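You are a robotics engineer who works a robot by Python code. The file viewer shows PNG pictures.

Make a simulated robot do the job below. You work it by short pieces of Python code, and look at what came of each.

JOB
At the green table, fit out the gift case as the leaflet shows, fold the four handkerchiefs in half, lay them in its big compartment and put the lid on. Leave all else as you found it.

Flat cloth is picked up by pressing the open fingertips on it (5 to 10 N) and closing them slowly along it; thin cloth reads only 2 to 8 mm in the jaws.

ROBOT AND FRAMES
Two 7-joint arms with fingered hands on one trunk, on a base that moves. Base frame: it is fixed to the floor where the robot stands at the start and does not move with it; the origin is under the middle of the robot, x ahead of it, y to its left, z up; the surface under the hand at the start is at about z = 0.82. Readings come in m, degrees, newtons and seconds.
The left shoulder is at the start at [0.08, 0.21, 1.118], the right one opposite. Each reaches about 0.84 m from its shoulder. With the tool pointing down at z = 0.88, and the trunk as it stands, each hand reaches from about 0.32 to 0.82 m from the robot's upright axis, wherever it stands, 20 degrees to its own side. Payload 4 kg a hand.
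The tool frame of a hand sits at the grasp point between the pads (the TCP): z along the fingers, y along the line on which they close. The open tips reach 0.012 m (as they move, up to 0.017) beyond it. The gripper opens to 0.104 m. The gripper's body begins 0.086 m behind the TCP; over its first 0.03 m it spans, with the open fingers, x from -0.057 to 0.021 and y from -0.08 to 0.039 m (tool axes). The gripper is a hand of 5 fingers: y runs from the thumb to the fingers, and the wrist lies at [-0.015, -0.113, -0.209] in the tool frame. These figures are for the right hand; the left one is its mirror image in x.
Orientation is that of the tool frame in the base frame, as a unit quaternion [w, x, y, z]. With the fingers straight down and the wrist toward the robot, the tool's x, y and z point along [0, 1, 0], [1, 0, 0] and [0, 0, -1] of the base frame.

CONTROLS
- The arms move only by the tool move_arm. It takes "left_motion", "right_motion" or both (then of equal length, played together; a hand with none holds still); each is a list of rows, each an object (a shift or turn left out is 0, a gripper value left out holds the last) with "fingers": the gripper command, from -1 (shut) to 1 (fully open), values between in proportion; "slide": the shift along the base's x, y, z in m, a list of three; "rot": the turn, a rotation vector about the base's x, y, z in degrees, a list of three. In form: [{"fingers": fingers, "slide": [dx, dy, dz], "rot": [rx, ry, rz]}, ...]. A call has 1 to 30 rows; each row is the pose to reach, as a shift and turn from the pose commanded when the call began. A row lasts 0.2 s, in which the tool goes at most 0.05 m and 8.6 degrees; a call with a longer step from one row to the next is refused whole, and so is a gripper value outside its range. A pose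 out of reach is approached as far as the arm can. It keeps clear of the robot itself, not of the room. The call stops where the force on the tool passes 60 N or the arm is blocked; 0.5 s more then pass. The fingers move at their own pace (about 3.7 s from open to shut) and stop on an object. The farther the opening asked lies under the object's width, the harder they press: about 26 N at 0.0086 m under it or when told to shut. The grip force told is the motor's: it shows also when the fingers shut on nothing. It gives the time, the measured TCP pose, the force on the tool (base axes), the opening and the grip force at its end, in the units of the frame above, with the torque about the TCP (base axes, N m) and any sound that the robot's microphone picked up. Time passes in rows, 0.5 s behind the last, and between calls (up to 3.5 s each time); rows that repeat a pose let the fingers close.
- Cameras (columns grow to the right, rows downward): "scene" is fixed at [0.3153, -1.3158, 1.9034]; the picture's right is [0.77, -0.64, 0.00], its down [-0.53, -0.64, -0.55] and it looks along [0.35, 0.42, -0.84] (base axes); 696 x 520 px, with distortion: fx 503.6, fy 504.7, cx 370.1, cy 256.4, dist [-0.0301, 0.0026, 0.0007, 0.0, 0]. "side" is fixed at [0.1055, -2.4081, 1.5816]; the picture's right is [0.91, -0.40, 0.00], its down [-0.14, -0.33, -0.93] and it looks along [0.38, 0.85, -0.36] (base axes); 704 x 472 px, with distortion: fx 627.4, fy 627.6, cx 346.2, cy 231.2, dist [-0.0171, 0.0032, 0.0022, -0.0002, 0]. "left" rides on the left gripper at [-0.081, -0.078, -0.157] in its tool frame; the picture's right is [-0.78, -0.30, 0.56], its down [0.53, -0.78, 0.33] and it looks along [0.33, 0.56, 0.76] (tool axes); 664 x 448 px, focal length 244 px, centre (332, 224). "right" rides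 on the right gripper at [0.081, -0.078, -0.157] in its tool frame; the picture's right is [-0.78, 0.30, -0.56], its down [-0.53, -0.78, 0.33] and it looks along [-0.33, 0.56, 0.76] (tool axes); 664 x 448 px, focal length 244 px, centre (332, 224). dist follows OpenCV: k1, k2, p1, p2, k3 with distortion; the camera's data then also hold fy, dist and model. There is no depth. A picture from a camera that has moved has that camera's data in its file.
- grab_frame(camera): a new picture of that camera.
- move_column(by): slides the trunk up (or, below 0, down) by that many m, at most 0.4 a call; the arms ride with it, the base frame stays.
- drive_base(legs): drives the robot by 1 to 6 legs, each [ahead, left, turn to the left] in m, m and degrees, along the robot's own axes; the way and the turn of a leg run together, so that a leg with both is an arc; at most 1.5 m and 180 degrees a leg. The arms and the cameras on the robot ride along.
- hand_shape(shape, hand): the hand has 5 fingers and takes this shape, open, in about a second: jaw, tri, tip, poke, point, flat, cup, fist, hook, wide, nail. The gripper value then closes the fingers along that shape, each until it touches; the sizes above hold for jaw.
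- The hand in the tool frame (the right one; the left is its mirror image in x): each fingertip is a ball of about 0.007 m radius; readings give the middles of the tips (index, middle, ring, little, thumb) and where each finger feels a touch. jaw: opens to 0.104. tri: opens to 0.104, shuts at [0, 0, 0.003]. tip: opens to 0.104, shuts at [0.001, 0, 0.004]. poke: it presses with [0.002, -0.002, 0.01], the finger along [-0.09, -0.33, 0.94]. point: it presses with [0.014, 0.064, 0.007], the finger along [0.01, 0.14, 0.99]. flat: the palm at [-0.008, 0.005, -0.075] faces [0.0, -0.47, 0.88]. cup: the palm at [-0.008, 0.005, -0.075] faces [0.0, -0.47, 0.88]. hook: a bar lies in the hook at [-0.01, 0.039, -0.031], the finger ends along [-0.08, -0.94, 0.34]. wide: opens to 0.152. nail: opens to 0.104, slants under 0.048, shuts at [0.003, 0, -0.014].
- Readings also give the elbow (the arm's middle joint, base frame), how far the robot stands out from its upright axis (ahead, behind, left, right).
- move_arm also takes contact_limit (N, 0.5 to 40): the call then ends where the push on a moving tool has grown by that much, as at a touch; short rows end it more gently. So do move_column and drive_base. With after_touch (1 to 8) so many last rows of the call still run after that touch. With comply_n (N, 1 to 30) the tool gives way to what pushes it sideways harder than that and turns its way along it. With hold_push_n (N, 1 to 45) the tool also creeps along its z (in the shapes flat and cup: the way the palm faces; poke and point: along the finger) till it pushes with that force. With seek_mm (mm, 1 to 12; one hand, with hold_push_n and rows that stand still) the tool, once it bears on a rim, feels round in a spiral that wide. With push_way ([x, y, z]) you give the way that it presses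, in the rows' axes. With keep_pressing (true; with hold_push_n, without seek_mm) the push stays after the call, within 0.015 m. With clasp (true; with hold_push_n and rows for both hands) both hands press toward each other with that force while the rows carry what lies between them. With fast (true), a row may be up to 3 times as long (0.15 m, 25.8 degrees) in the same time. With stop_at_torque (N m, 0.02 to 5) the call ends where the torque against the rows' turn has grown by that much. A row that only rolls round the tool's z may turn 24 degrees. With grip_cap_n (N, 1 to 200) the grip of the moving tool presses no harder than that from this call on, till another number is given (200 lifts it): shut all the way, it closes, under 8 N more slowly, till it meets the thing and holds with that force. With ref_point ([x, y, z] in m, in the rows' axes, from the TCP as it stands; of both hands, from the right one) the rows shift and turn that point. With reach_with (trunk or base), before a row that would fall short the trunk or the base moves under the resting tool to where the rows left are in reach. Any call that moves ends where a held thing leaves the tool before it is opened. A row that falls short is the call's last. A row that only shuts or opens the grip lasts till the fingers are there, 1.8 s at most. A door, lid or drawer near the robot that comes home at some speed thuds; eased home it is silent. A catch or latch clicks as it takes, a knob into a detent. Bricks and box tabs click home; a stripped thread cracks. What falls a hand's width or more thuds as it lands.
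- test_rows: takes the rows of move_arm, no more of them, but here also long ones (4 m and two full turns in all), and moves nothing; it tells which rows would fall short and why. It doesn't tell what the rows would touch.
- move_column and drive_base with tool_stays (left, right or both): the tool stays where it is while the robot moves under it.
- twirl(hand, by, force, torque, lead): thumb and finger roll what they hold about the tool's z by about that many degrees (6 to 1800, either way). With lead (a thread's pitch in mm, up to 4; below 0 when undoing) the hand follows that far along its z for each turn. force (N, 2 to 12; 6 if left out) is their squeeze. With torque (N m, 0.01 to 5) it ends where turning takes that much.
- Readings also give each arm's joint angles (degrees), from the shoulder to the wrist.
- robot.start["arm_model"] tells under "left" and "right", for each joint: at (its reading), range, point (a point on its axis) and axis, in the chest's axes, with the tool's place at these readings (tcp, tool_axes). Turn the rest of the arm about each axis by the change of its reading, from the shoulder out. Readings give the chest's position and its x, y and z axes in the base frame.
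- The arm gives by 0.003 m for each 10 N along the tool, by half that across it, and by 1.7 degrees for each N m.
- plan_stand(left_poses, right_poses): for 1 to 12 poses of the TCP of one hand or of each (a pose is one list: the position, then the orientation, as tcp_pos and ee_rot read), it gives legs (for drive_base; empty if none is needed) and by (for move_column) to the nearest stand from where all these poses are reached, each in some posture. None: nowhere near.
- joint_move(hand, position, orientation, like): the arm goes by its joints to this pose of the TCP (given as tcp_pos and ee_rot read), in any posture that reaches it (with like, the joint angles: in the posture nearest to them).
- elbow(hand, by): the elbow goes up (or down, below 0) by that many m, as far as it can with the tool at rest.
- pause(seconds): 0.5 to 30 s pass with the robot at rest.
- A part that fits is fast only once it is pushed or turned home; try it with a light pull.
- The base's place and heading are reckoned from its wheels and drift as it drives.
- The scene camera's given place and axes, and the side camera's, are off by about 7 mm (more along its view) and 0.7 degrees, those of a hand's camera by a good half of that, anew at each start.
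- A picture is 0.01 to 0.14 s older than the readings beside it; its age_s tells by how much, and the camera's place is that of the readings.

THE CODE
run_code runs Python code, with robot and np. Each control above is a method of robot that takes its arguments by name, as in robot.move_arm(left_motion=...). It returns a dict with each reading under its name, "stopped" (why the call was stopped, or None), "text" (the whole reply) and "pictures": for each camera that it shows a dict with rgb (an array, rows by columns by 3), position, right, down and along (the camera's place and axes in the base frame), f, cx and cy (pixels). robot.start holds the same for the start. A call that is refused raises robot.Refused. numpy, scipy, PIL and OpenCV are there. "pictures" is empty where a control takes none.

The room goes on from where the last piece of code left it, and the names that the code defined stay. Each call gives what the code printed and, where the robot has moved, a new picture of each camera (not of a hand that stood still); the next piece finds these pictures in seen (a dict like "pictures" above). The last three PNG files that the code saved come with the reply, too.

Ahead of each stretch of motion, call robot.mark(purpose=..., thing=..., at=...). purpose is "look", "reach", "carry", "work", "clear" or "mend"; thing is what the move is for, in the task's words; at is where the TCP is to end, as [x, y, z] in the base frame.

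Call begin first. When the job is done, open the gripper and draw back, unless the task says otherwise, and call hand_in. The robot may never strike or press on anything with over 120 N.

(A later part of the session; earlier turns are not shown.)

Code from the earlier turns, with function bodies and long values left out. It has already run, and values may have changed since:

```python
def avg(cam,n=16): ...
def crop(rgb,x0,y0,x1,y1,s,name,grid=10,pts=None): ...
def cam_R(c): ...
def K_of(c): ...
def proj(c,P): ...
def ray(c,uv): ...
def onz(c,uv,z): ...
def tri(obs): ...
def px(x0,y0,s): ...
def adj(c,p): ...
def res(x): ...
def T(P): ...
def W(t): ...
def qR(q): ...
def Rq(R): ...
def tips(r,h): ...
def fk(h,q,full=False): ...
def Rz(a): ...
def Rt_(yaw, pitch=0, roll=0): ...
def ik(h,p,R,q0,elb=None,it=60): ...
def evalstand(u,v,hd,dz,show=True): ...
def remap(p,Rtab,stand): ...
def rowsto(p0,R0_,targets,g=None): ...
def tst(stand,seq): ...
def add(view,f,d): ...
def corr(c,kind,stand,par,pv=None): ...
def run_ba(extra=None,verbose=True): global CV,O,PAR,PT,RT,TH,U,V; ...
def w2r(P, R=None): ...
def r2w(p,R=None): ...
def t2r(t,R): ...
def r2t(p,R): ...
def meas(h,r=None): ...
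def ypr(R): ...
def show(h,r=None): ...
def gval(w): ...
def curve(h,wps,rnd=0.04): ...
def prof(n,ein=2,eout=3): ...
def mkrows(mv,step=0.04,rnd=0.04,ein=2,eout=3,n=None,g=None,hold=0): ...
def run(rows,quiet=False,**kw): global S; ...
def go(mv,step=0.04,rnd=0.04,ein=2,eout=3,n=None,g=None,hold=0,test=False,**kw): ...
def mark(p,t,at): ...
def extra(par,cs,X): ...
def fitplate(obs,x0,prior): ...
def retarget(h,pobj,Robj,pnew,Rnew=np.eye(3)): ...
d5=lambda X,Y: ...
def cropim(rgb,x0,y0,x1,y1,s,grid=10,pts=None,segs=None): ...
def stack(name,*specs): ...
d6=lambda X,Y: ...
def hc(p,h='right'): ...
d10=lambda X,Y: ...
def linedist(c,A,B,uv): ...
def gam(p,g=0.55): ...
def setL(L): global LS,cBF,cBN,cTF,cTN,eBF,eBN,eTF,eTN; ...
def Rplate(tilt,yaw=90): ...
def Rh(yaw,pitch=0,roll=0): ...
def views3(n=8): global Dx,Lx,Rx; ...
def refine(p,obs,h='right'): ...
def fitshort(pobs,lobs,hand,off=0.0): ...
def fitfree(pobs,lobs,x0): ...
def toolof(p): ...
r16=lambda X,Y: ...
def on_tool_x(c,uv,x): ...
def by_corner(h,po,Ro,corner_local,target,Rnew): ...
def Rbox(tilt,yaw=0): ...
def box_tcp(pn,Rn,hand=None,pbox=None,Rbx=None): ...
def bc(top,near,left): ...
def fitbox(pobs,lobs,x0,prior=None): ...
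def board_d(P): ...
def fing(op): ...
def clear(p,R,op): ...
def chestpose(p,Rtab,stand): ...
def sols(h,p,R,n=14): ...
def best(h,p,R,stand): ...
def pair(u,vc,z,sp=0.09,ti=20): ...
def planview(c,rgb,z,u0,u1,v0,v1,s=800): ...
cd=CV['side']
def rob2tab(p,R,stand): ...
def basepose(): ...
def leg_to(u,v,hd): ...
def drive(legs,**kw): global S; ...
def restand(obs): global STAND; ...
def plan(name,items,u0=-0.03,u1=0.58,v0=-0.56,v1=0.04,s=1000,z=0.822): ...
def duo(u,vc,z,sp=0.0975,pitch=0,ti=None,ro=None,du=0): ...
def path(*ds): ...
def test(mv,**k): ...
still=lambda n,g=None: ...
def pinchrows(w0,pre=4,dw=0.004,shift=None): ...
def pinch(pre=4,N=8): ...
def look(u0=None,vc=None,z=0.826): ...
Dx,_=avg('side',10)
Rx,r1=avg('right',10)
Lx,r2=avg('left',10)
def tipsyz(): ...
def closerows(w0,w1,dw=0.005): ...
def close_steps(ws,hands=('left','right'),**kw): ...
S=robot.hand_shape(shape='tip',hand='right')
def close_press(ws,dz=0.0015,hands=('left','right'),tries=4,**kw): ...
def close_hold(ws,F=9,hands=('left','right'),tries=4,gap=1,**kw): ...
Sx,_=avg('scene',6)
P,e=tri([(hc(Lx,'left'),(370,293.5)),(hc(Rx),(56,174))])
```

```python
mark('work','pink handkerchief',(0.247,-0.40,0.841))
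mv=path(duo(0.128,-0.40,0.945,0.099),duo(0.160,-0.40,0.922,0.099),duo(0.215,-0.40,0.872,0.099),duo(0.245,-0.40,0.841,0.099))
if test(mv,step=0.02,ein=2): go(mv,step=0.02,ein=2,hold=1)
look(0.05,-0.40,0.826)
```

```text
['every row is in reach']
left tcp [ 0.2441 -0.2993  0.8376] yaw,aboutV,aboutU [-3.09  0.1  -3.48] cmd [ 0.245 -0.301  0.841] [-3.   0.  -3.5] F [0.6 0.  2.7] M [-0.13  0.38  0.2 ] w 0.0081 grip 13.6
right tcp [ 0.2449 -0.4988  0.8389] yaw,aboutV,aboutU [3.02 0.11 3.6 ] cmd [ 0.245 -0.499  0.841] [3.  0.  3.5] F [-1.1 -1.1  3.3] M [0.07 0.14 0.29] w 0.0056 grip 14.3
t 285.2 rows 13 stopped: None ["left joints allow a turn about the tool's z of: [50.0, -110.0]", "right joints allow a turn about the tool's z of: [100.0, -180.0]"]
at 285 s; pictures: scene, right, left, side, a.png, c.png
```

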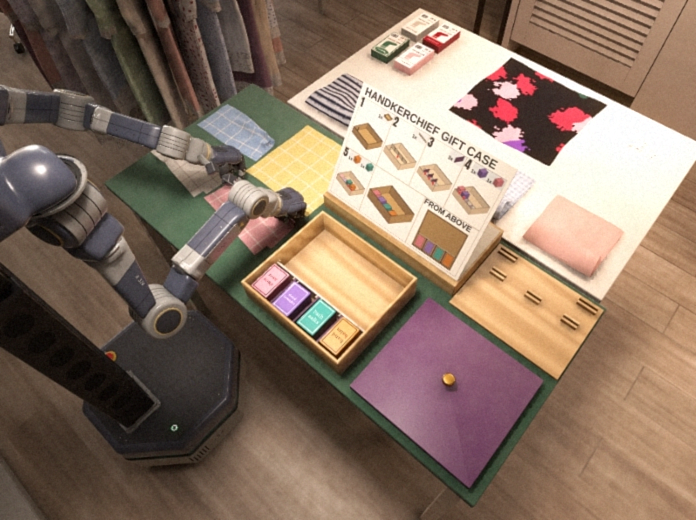

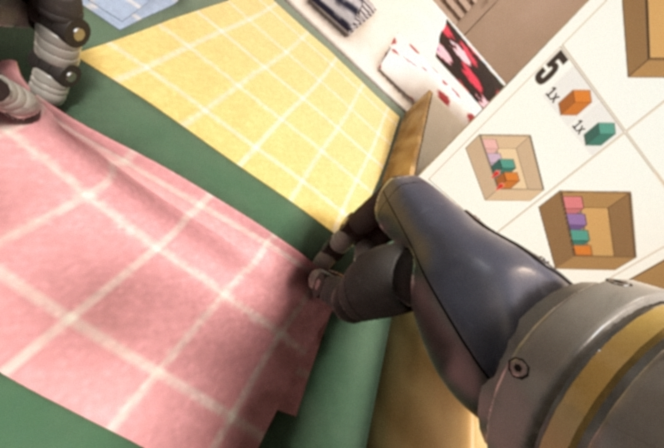

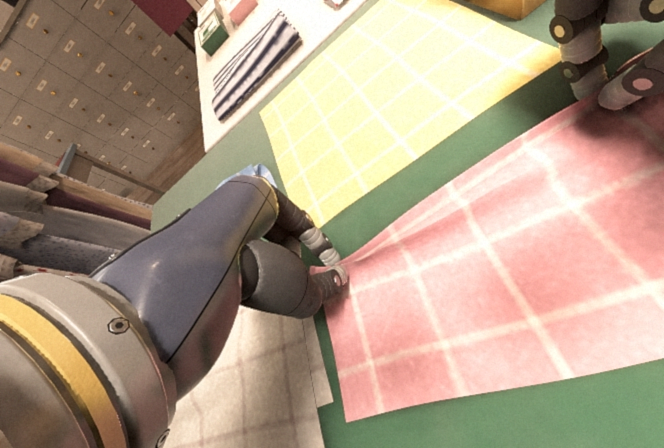

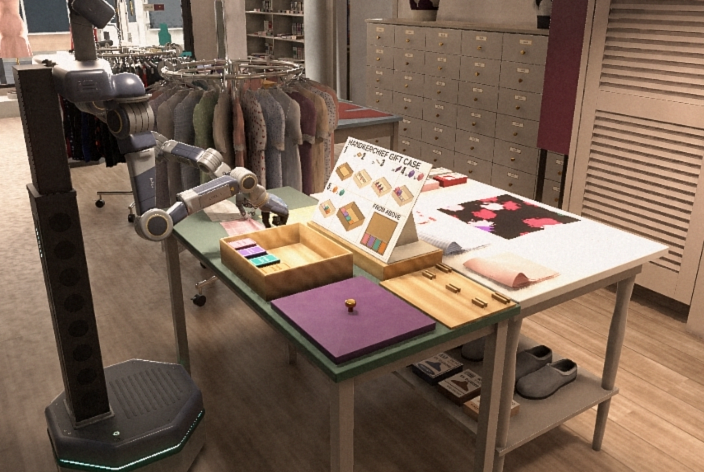

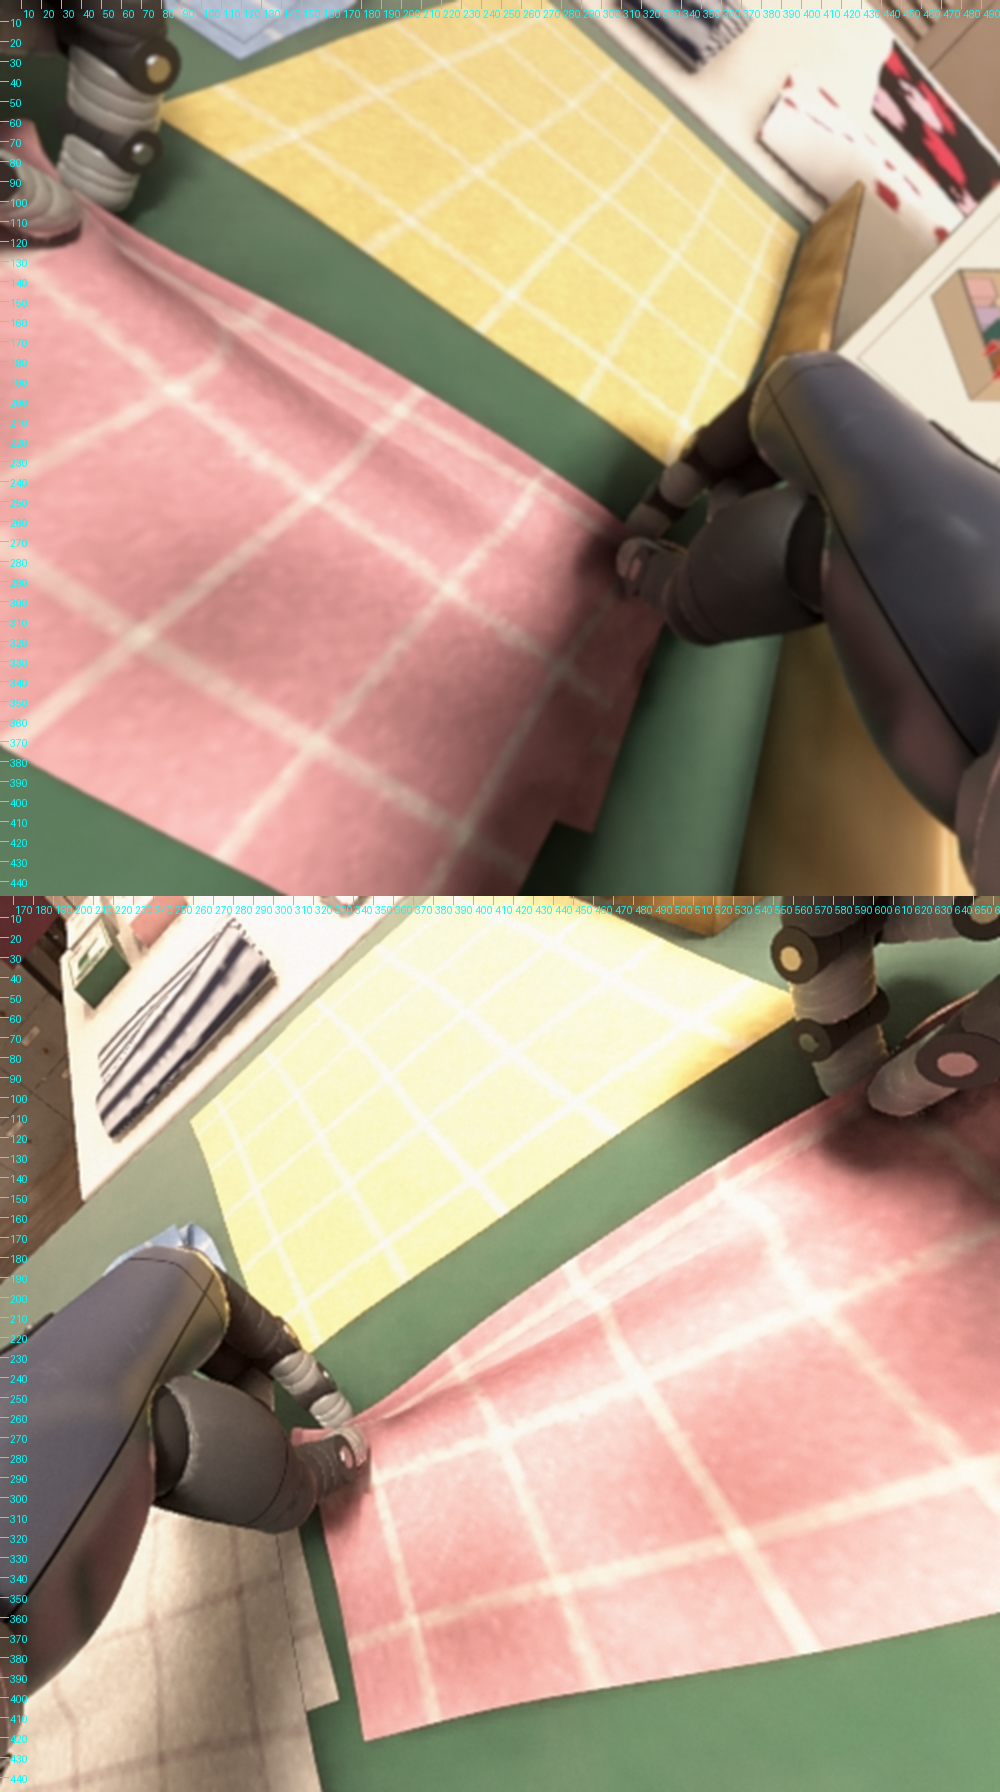

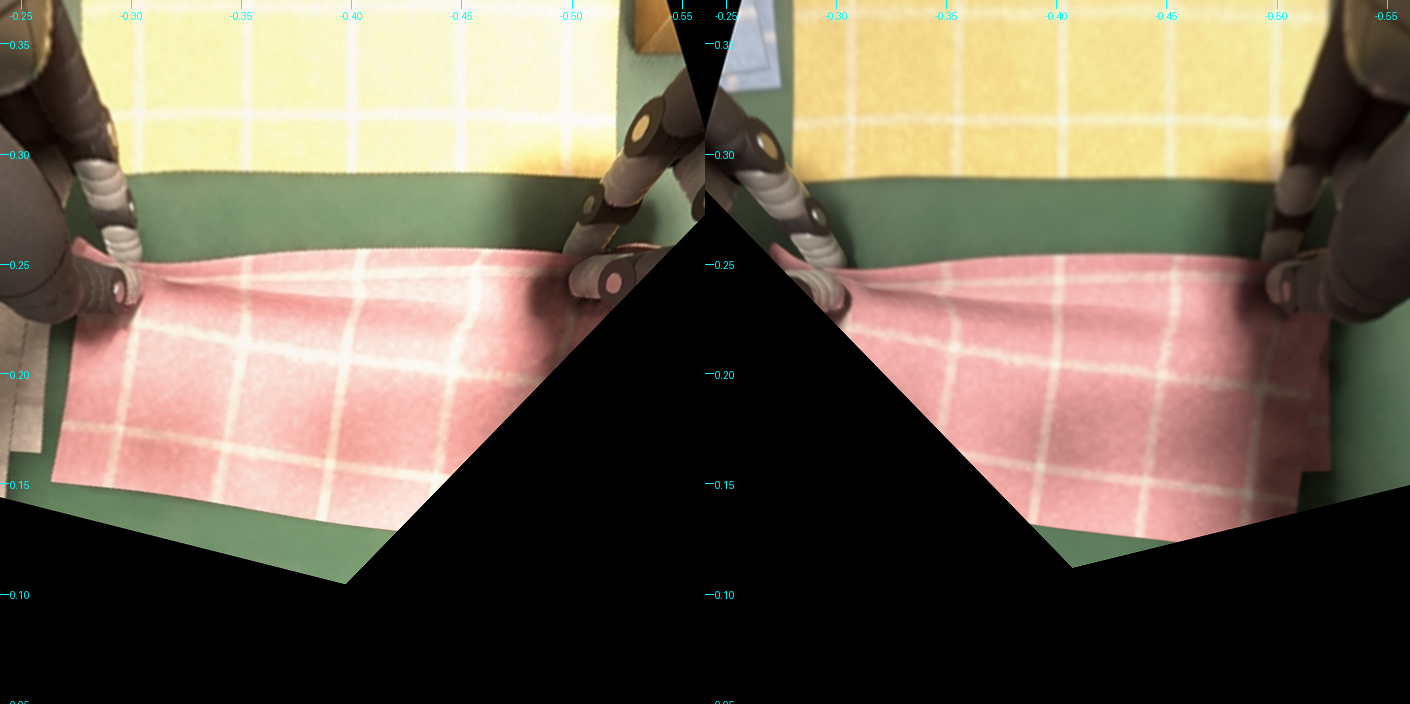

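```python
def camp(h,p,R): return p+R@np.array([0.081 if h=='right' else -0.081,-0.078,-0.157])
def poseY(u,z,rl=-20,rr=-18,tl=-10,tr=8,vl=-0.301,vr=-0.487):
    return {'left':(np.array([u,vl,z]),Rh(tl,0,rl)),'right':(np.array([u,vr,z]),Rh(tr,0,rr))}
d=poseY(0.417,0.833)
for h in d: print(h,camp(h,*d[h]))
print(np.linalg.norm(camp('left',*d['left'])-camp('right',*d['right'])))
d0=duo(0.245,-0.4,0.84,0.099); print(np.linalg.norm(camp('left',*d0['left'])-camp('right',*d0['right'])))
p,R=d['right']
for q in [(-0.058,0.04,-0.07),(-0.058,0.04,-0.129),(-0.058,-0.06,-0.07),(-0.058,-0.08,-0.12),(-0.045,0.03,-0.05),(-0.025,0.03,-0.03),(-0.06,-0.113,-0.209),(-0.01,0.065,0.0)]: print(q,p+R@np.array(q))
mv=path(duo(0.255,-0.4,0.88,0.099),poseY(0.36,0.89),poseY(0.417,0.87),poseY(0.417,0.833))
test(mv)
print(robot.test_rows(**mkrows(mv))['text'])
```

```text
left [ 0.3363 -0.3095  1.0082]
right [ 0.3223 -0.3735  0.9573]
0.08298923724680689
0.06383114373070375
(-0.058, 0.04, -0.07) [ 0.4613 -0.5146  0.9175]
(-0.058, 0.04, -0.129) [ 0.4587 -0.4966  0.9736]
(-0.058, -0.06, -0.07) [ 0.3623 -0.5286  0.9175]
(-0.058, -0.08, -0.12) [ 0.3403 -0.516   0.965 ]
(-0.045, 0.03, -0.05) [ 0.4505 -0.5099  0.8945]
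(-0.025, 0.03, -0.03) [ 0.4487 -0.4972  0.8693]
(-0.06, -0.113, -0.209) [ 0.3041 -0.4953  1.0503]
(-0.01, 0.065, 0.0) [ 0.4827 -0.4874  0.8361]
['every row is in reach']
every row is in reach
left fingertips at the last pose, as now bent (base frame): [[0.801, -0.338, 0.828], [0.792, -0.308, 0.882], [0.79, -0.29, 0.884], [0.789, -0.277, 0.883], [0.786, -0.337, 0.828]]
right fingertips at the last pose, as now bent (base frame): [[0.83, -0.518, 0.828], [0.819, -0.512, 0.89], [0.82, -0.525, 0.902], [0.823, -0.535, 0.909], [0.818, -0.524, 0.83]]
at 285 s; pictures: scene, side
```

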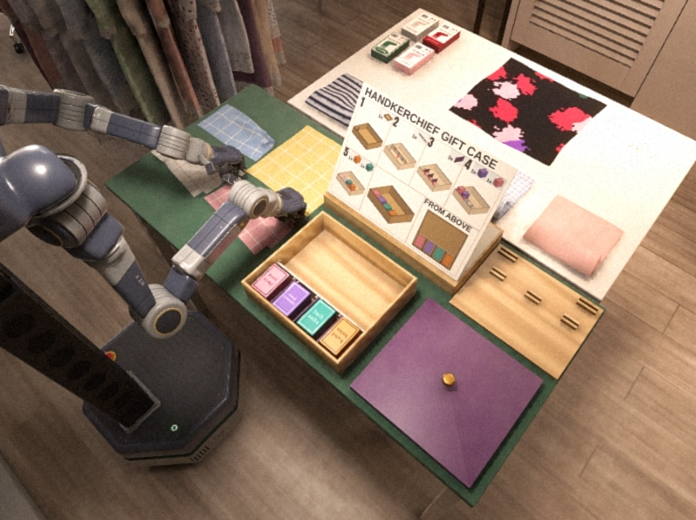

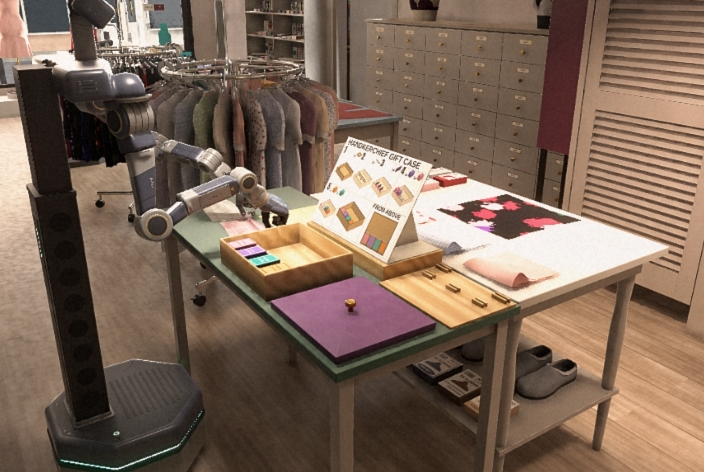

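```python
def poseY(u,z,rl=-20,rr=-18,tl=-6,tr=4,vl=-0.301,vr=-0.486,du=0):
    return {'left':(np.array([u+du,vl,z]),Rh(tl,0,rl)),'right':(np.array([u-du,vr,z]),Rh(tr,0,rr))}
d=poseY(0.417,0.833); print(np.linalg.norm(camp('left',*d['left'])-camp('right',*d['right'])))
mark('clear','pink handkerchief',(0.255,-0.40,0.88))
rows=mkrows(path(duo(0.251,-0.40,0.843,0.099)),n=3,ein=0,eout=0,g=gval(0.03))
run(rows)
mark('reach','yellow handkerchief',(0.417,-0.40,0.833))
mv=path(duo(0.256,-0.4,0.885,0.099),poseY(0.345,0.90),poseY(0.412,0.875))
if test(mv): go(mv,g=(2,gval(0.062)),rnd=0.025)
print(T(r2w(S['right_elbow'])) if 'r2w' in globals() else S['right_elbow'])
look(0.26,-0.40,0.823)
```

```text
0.07243353836069918
left tcp [ 0.2498 -0.2994  0.8396] yaw,aboutV,aboutU [-3.09  0.1  -3.48] cmd [ 0.251 -0.301  0.843] [-3.   0.  -3.5] F [-0.6  0.1  2.9] M [-0.13  0.32  0.16] w 0.031 grip 0.1
right tcp [ 0.2513 -0.4987  0.8404] yaw,aboutV,aboutU [3.02 0.11 3.6 ] cmd [ 0.251 -0.499  0.843] [3.  0.  3.5] F [-1.8 -1.2  0.7] M [ 0.15 -0.11  0.21] w 0.0316 grip 0.1
t 286.3 rows 3 stopped: None ["left joints allow a turn about the tool's z of: [50.0, -110.0]", "right joints allow a turn about the tool's z of: [110.0, -180.0]"]
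['every row is in reach']
left tcp [ 0.4117 -0.2988  0.8714] yaw,aboutV,aboutU [ -5.91   0.14 -19.79] cmd [ 0.412 -0.301  0.875] [ -6.  -0. -20.] F [-0.5 -0.3  2.3] M [0.17 0.28 0.31] w 0.0606 grip 0.2
right tcp [ 0.4121 -0.4861  0.8728] yaw,aboutV,aboutU [  3.89   0.08 -18.  ] cmd [ 0.412 -0.486  0.875] [  4.   0. -18.] F [-1.1 -0.   1.6] M [ 0.2  -0.    0.23] w 0.0597 grip 0.0
t 288.7 rows 9 stopped: None ["left joints allow a turn about the tool's z of: [10.0, -60.0]", "right joints allow a turn about the tool's z of: [80.0, -80.0]"]
[ 0.0274 -0.5849  1.058 ]
at 289 s; pictures: scene, right, left, side, a.png, c.png
```

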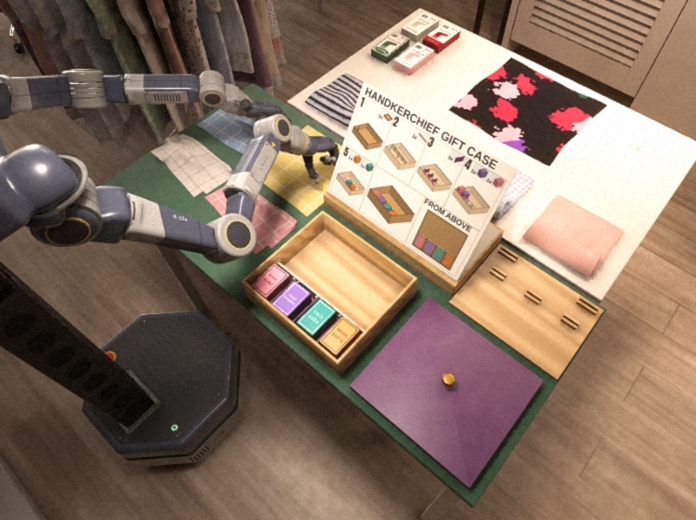

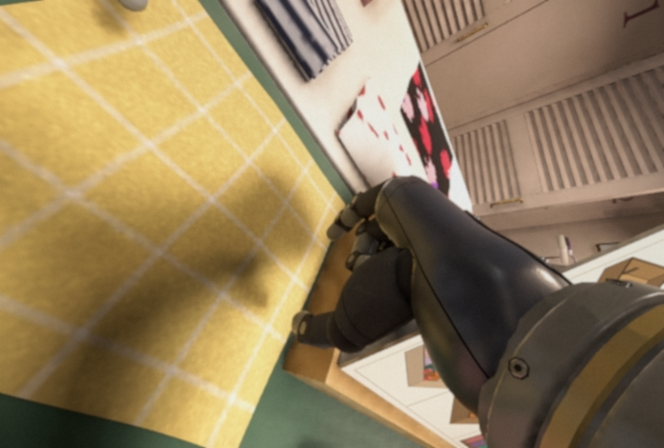

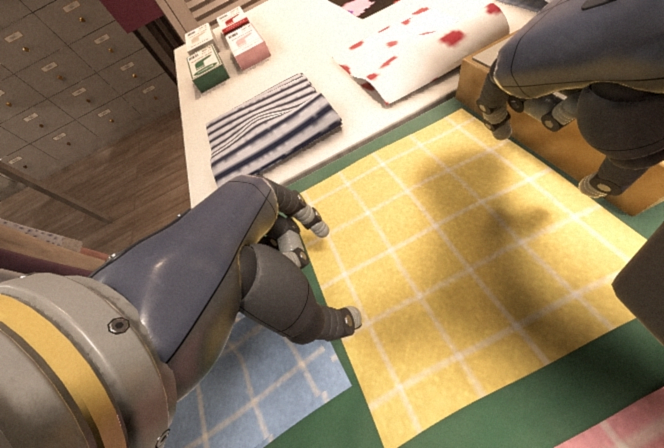

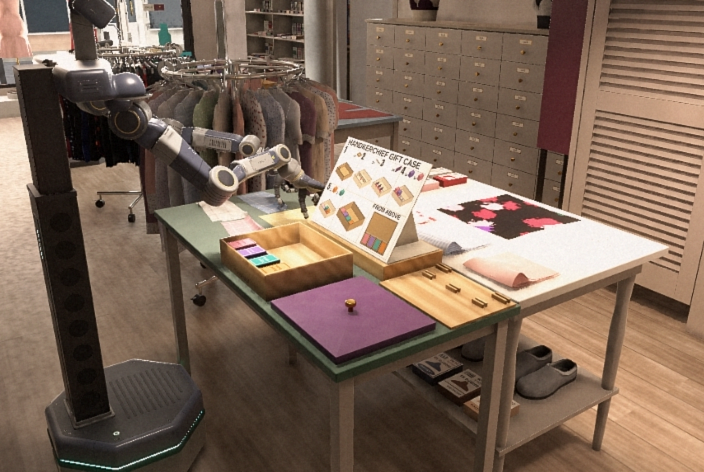

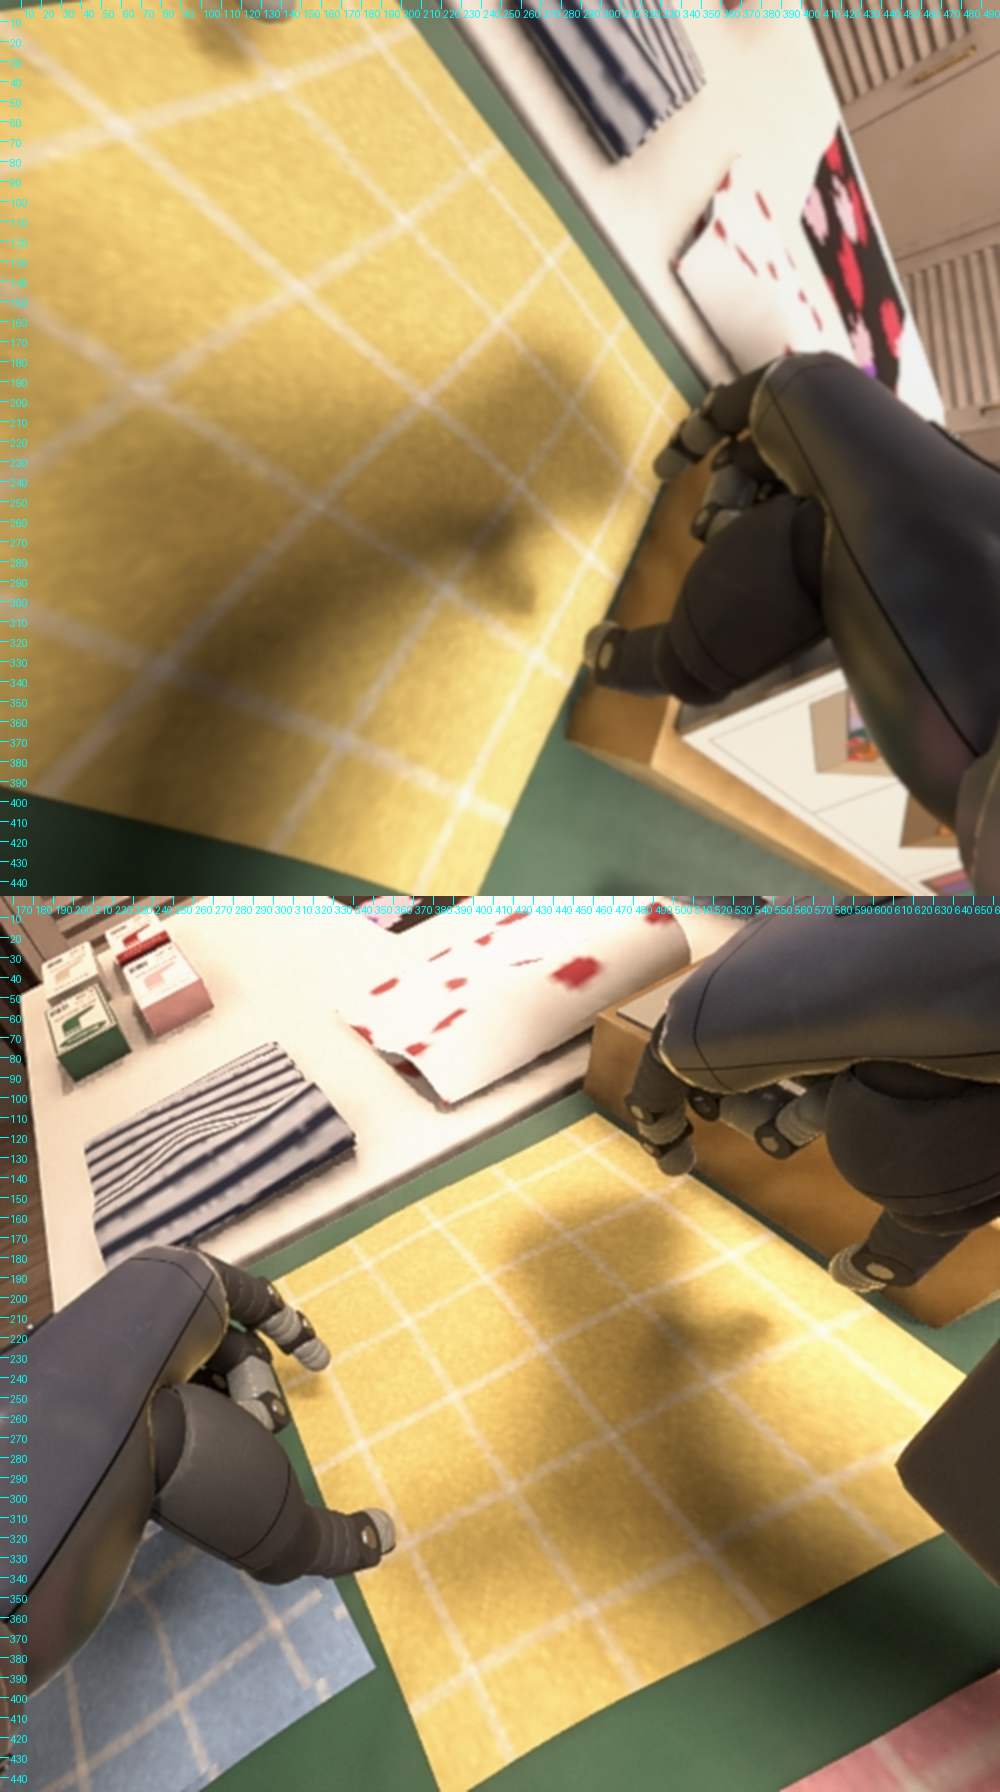

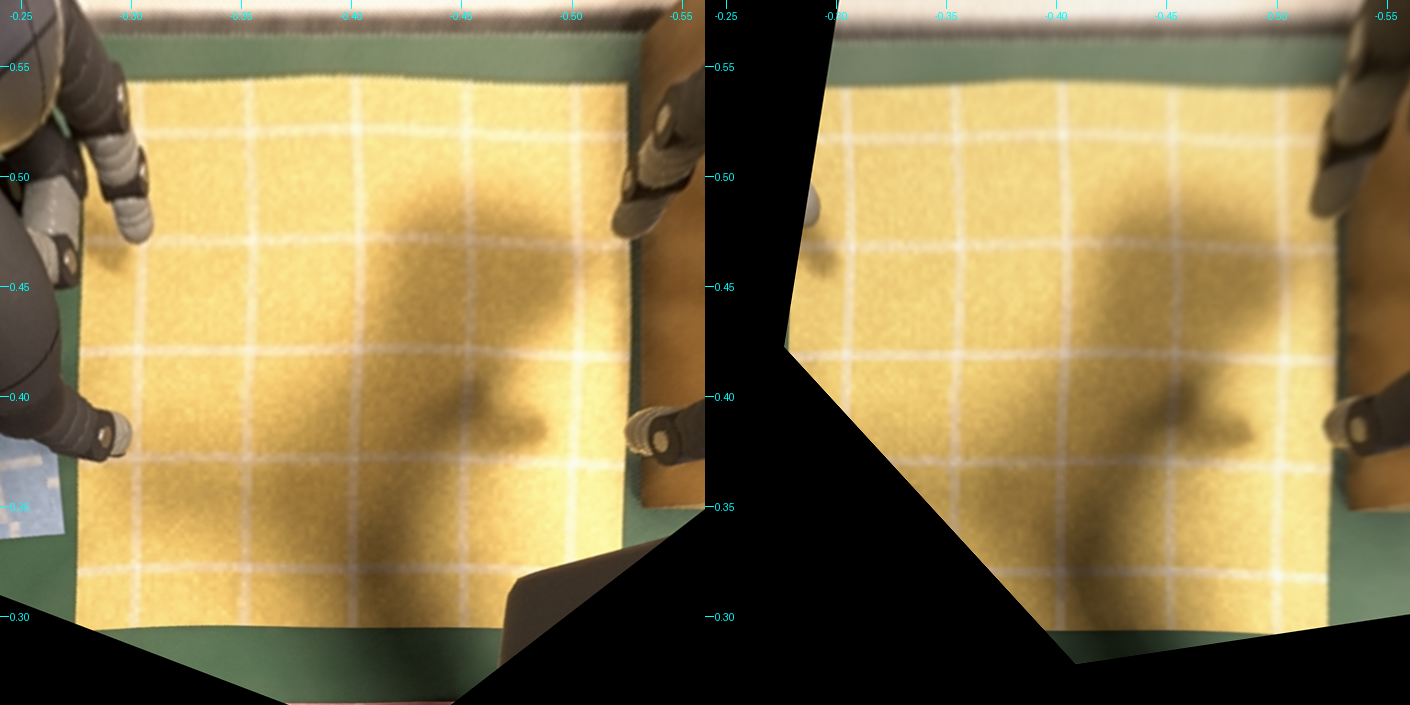

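```python
mark('reach','yellow handkerchief',(0.419,-0.394,0.832))
d=poseY(0.4195,0.8395,vl=-0.304,vr=-0.487,du=0.0005); d['left'][0][2]+=0.001
mv=path(d)
if test(mv,step=0.02): go(mv,step=0.02,ein=1,eout=2)
rows={h+'_motion':[{'slide':[0,0,-0.002]},{'slide':[0,0,-0.004]}]+[{'slide':[0,0,-0.004]}]*4 for h in('left','right')}
r=run(rows,hold_push_n=9,push_way=[0,0,-1]); tipsyz(); print(S['left_mean force'],S['right_mean force'])
look(0.26,-0.40,0.823)
```

```text
['every row is in reach']
left tcp [ 0.4193 -0.3021  0.8378] yaw,aboutV,aboutU [ -5.91   0.14 -19.79] cmd [ 0.42   -0.304   0.8405] [ -6.  -0. -20.] F [ 0.  -0.5  0.7] M [-0.02  0.27  0.41] w 0.0606 grip 0.1
right tcp [ 0.4191 -0.4868  0.837 ] yaw,aboutV,aboutU [  3.89   0.08 -18.  ] cmd [ 0.419  -0.487   0.8395] [  4.   0. -18.] F [-0.9 -0.6  3.6] M [0.26 0.08 0.17] w 0.0597 grip 0.0
t 290.5 rows 3 stopped: None ["left joints allow a turn about the tool's z of: [10.0, -50.0]", "right joints allow a turn about the tool's z of: [70.0, -70.0]"]
left tcp [ 0.42   -0.3021  0.8324] yaw,aboutV,aboutU [ -5.98   0.13 -19.96] cmd [ 0.42   -0.3021  0.8324] [ -5.98   0.13 -19.96] F [ 0.7 -0.1  9.6] M [0.03 0.69 0.21] w 0.0618 grip 0.0
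right tcp [ 0.4189 -0.4855  0.8319] yaw,aboutV,aboutU [  3.88   0.1  -18.16] cmd [ 0.4189 -0.4855  0.8319] [  3.88   0.1  -18.16] F [-0.2 -0.8  8.8] M [0.41 0.11 0.32] w 0.0638 grip 0.1
t 292.2 rows 6 stopped: None ['left_touch: [[0.0052, 0.0411, 0.0113], -, -, -, [0.0051, -0.0424, 0.0113]]', 'right_touch: [[0.0034, 0.0411, 0.0121], -, -, -, [0.0031, -0.0445, 0.0122]]', "left joints allow a turn about the tool's z of: [0.0, -50.0]", "right joints allow a turn about the tool's z of: [60.0, -70.0]"]
L [[-0.0003, 0.0381, 0.004], [0.0093, -0.0029, -0.0472], [-0.0004, -0.0397, 0.0035]] R [[0.0002, 0.0382, 0.0044], [-0.0082, -0.0036, -0.0471], [-0.0007, -0.0394, 0.0026]]
[1.7, 0.45, 8.38] [-0.24, -1.88, 7.22]
at 292 s; pictures: scene, right, left, side, a.png, c.png
```

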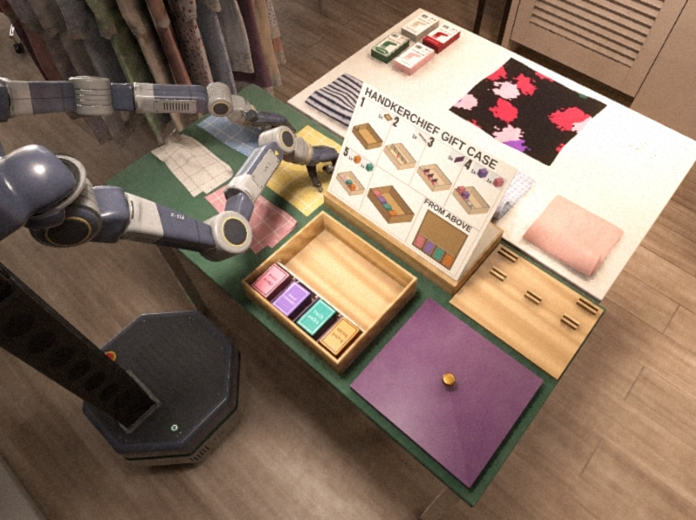

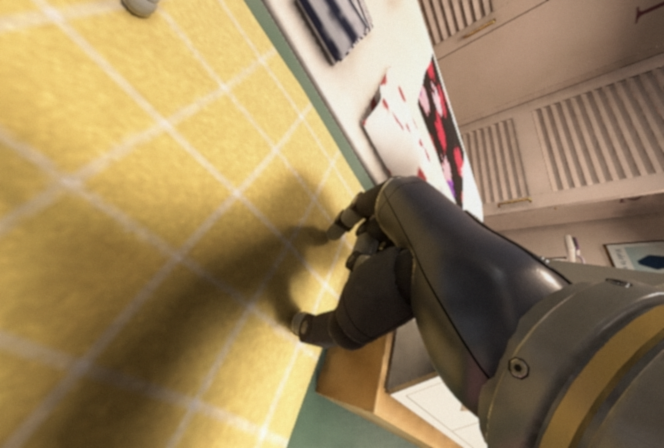

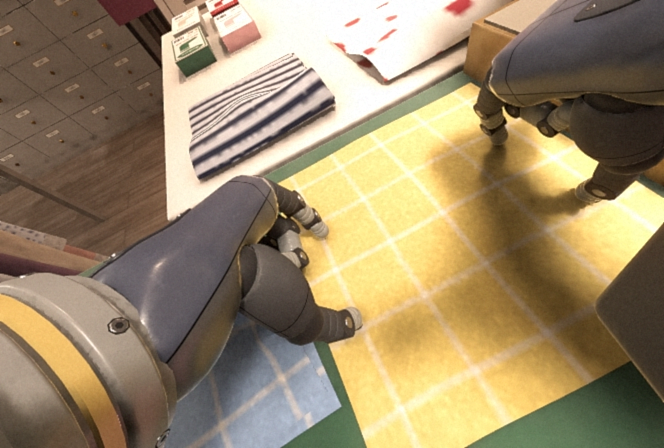

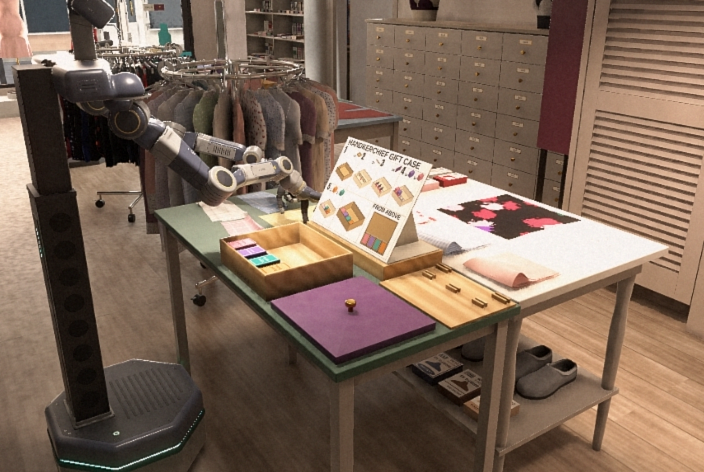

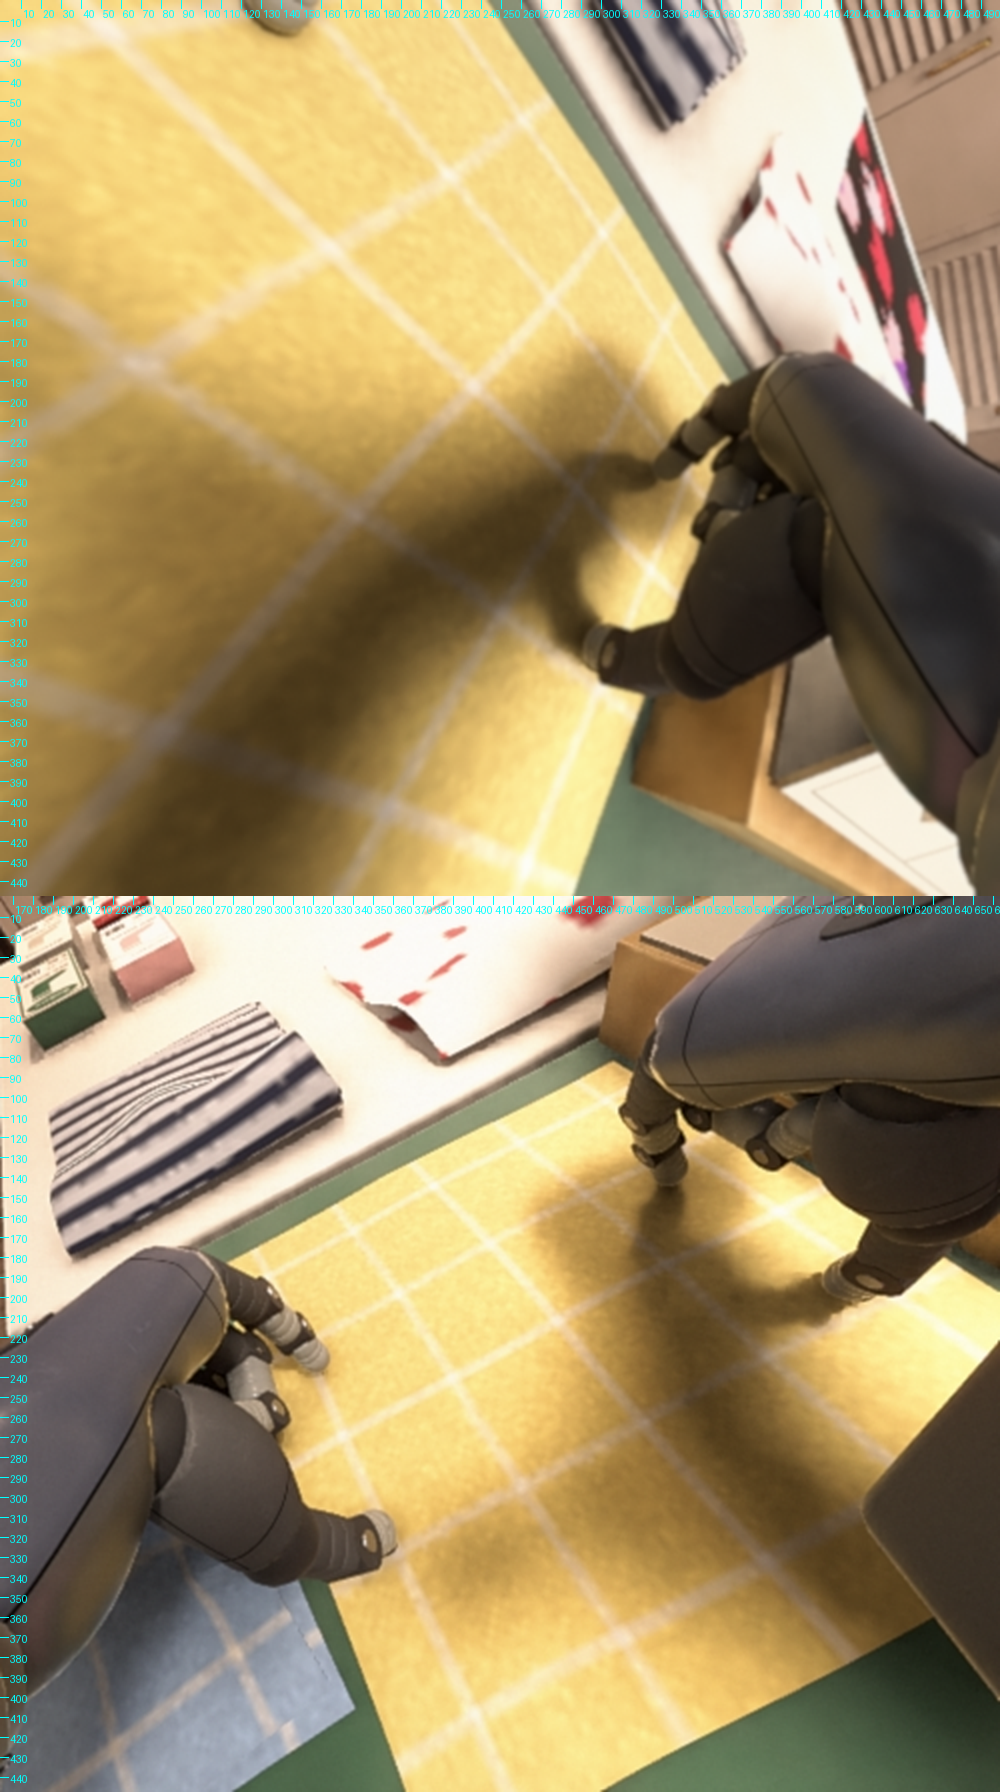

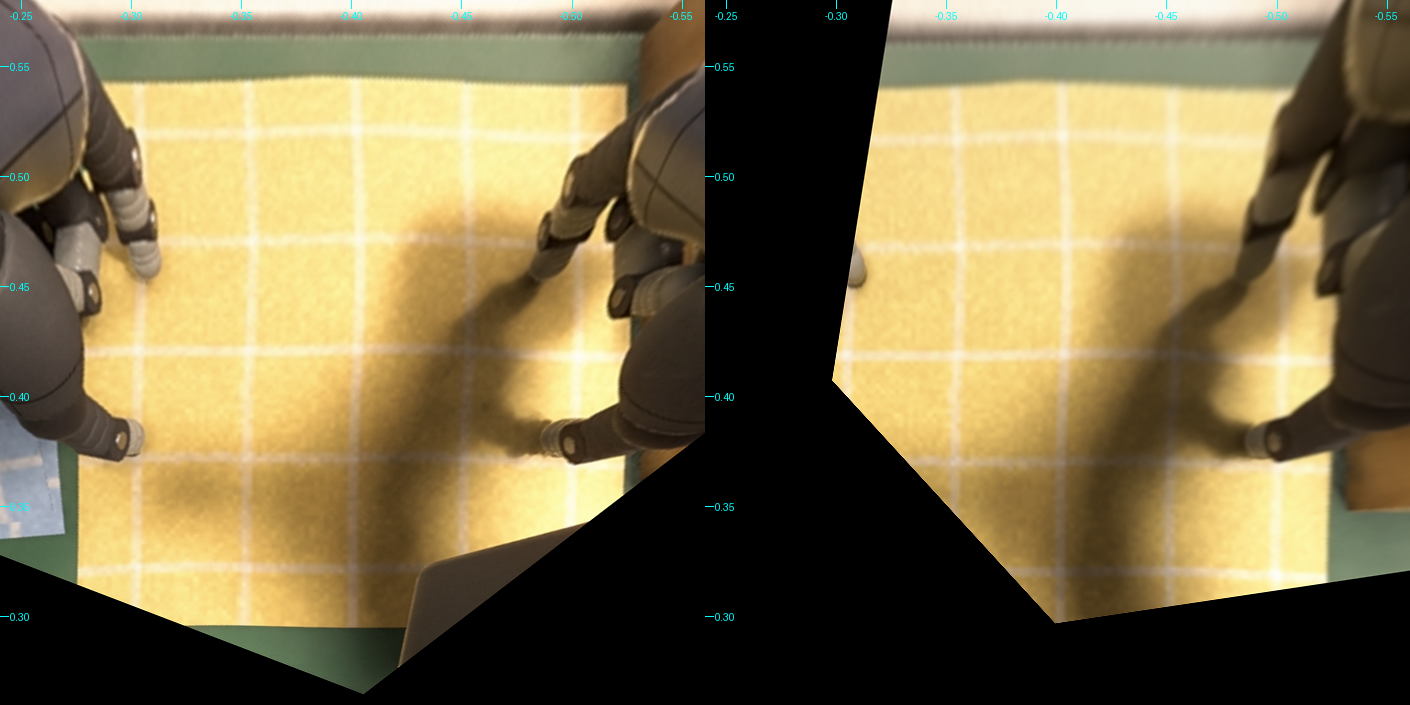

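```python
mark('work','yellow handkerchief',(0.419,-0.394,0.831))
r=close_hold([0.055,0.048,0.041,0.034],F=9,tries=2,grip_cap_n=14,push_way=[0,0,-1])
look(0.26,-0.40,0.823)
```

```text
left tcp [ 0.421  -0.3032  0.8324] yaw,aboutV,aboutU [ -5.88  -0.01 -19.95] cmd [ 0.421  -0.3032  0.8324] [ -5.88  -0.01 -19.95] F [ 3.1 -1.4  3.6] M [0.02 0.61 0.18] w 0.0607 grip 0.1
right tcp [ 0.4208 -0.486   0.8315] yaw,aboutV,aboutU [  3.92  -0.15 -18.11] cmd [ 0.4208 -0.486   0.8315] [  3.92  -0.15 -18.11] F [ 0.5 -0.3  0.8] M [ 0.27 -0.03  0.19] w 0.0338 grip 11.7
t 293.4 rows 4 stopped: stopped in row 1 (left hand): the held thing left the tool; the commanded pose is now the measured one ['left_touch: [[0.0052, 0.0395, 0.0106], -, -, -, [0.0066, -0.0446, 0.0104]]', "left joints allow a turn about the tool's z of: [0.0, -50.0]", "right joints allow a turn about the tool's z of: [60.0, -70.0]", 'stopped in row 1 (left hand): the held thing left the tool; the commanded pose is now the measured one']
L [[-0.0002, 0.0372, 0.0031], [0.0093, -0.0029, -0.0472], [-0.0009, -0.0422, 0.0032]] R [[0.0018, 0.0173, 0.0021], [-0.0081, -0.0046, -0.0539], [0.0014, -0.0171, 0.0015]]
left tcp [ 0.4223 -0.3026  0.8331] yaw,aboutV,aboutU [ -5.83   0.16 -19.96] cmd [ 0.4223 -0.3026  0.8331] [ -5.83   0.16 -19.96] F [-0.3 -0.7  3.2] M [0.05 0.34 0.23] w 0.0517 grip 0.0
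right tcp [ 0.4223 -0.4847  0.8324] yaw,aboutV,aboutU [  4.04  -0.29 -18.14] cmd [ 0.4223 -0.4847  0.8324] [  4.04  -0.29 -18.14] F [-1.  -0.7  5.9] M [ 0.08 -0.29  0.19] w 0.0363 grip 0.1
t 296.0 rows 6 stopped: stopped in row 4 (right hand): the held thing left the tool; the commanded pose is now the measured one ['left_touch: [-, -, -, -, [0.007, -0.0358, 0.0113]]', 'right_touch: [[0.0016, 0.0319, 0.0127], -, -, -, [0.0024, -0.0331, 0.012]]', "left joints allow a turn about the tool's z of: [0.0, -50.0]", "right joints allow a turn about the tool's z of: [60.0, -70.0]", 'stopped in row 4 (right hand): the held thing left the tool; the commanded pose is now the measured one']
L [[0.0005, 0.0339, 0.0034], [0.0093, -0.0029, -0.0472], [0.0008, -0.0326, 0.003]] R [[-0.0013, 0.0281, 0.0043], [-0.0091, -0.0044, -0.0473], [-0.0013, -0.0301, 0.0024]]
at 296 s; pictures: scene, right, left, side, a.png, c.png
```

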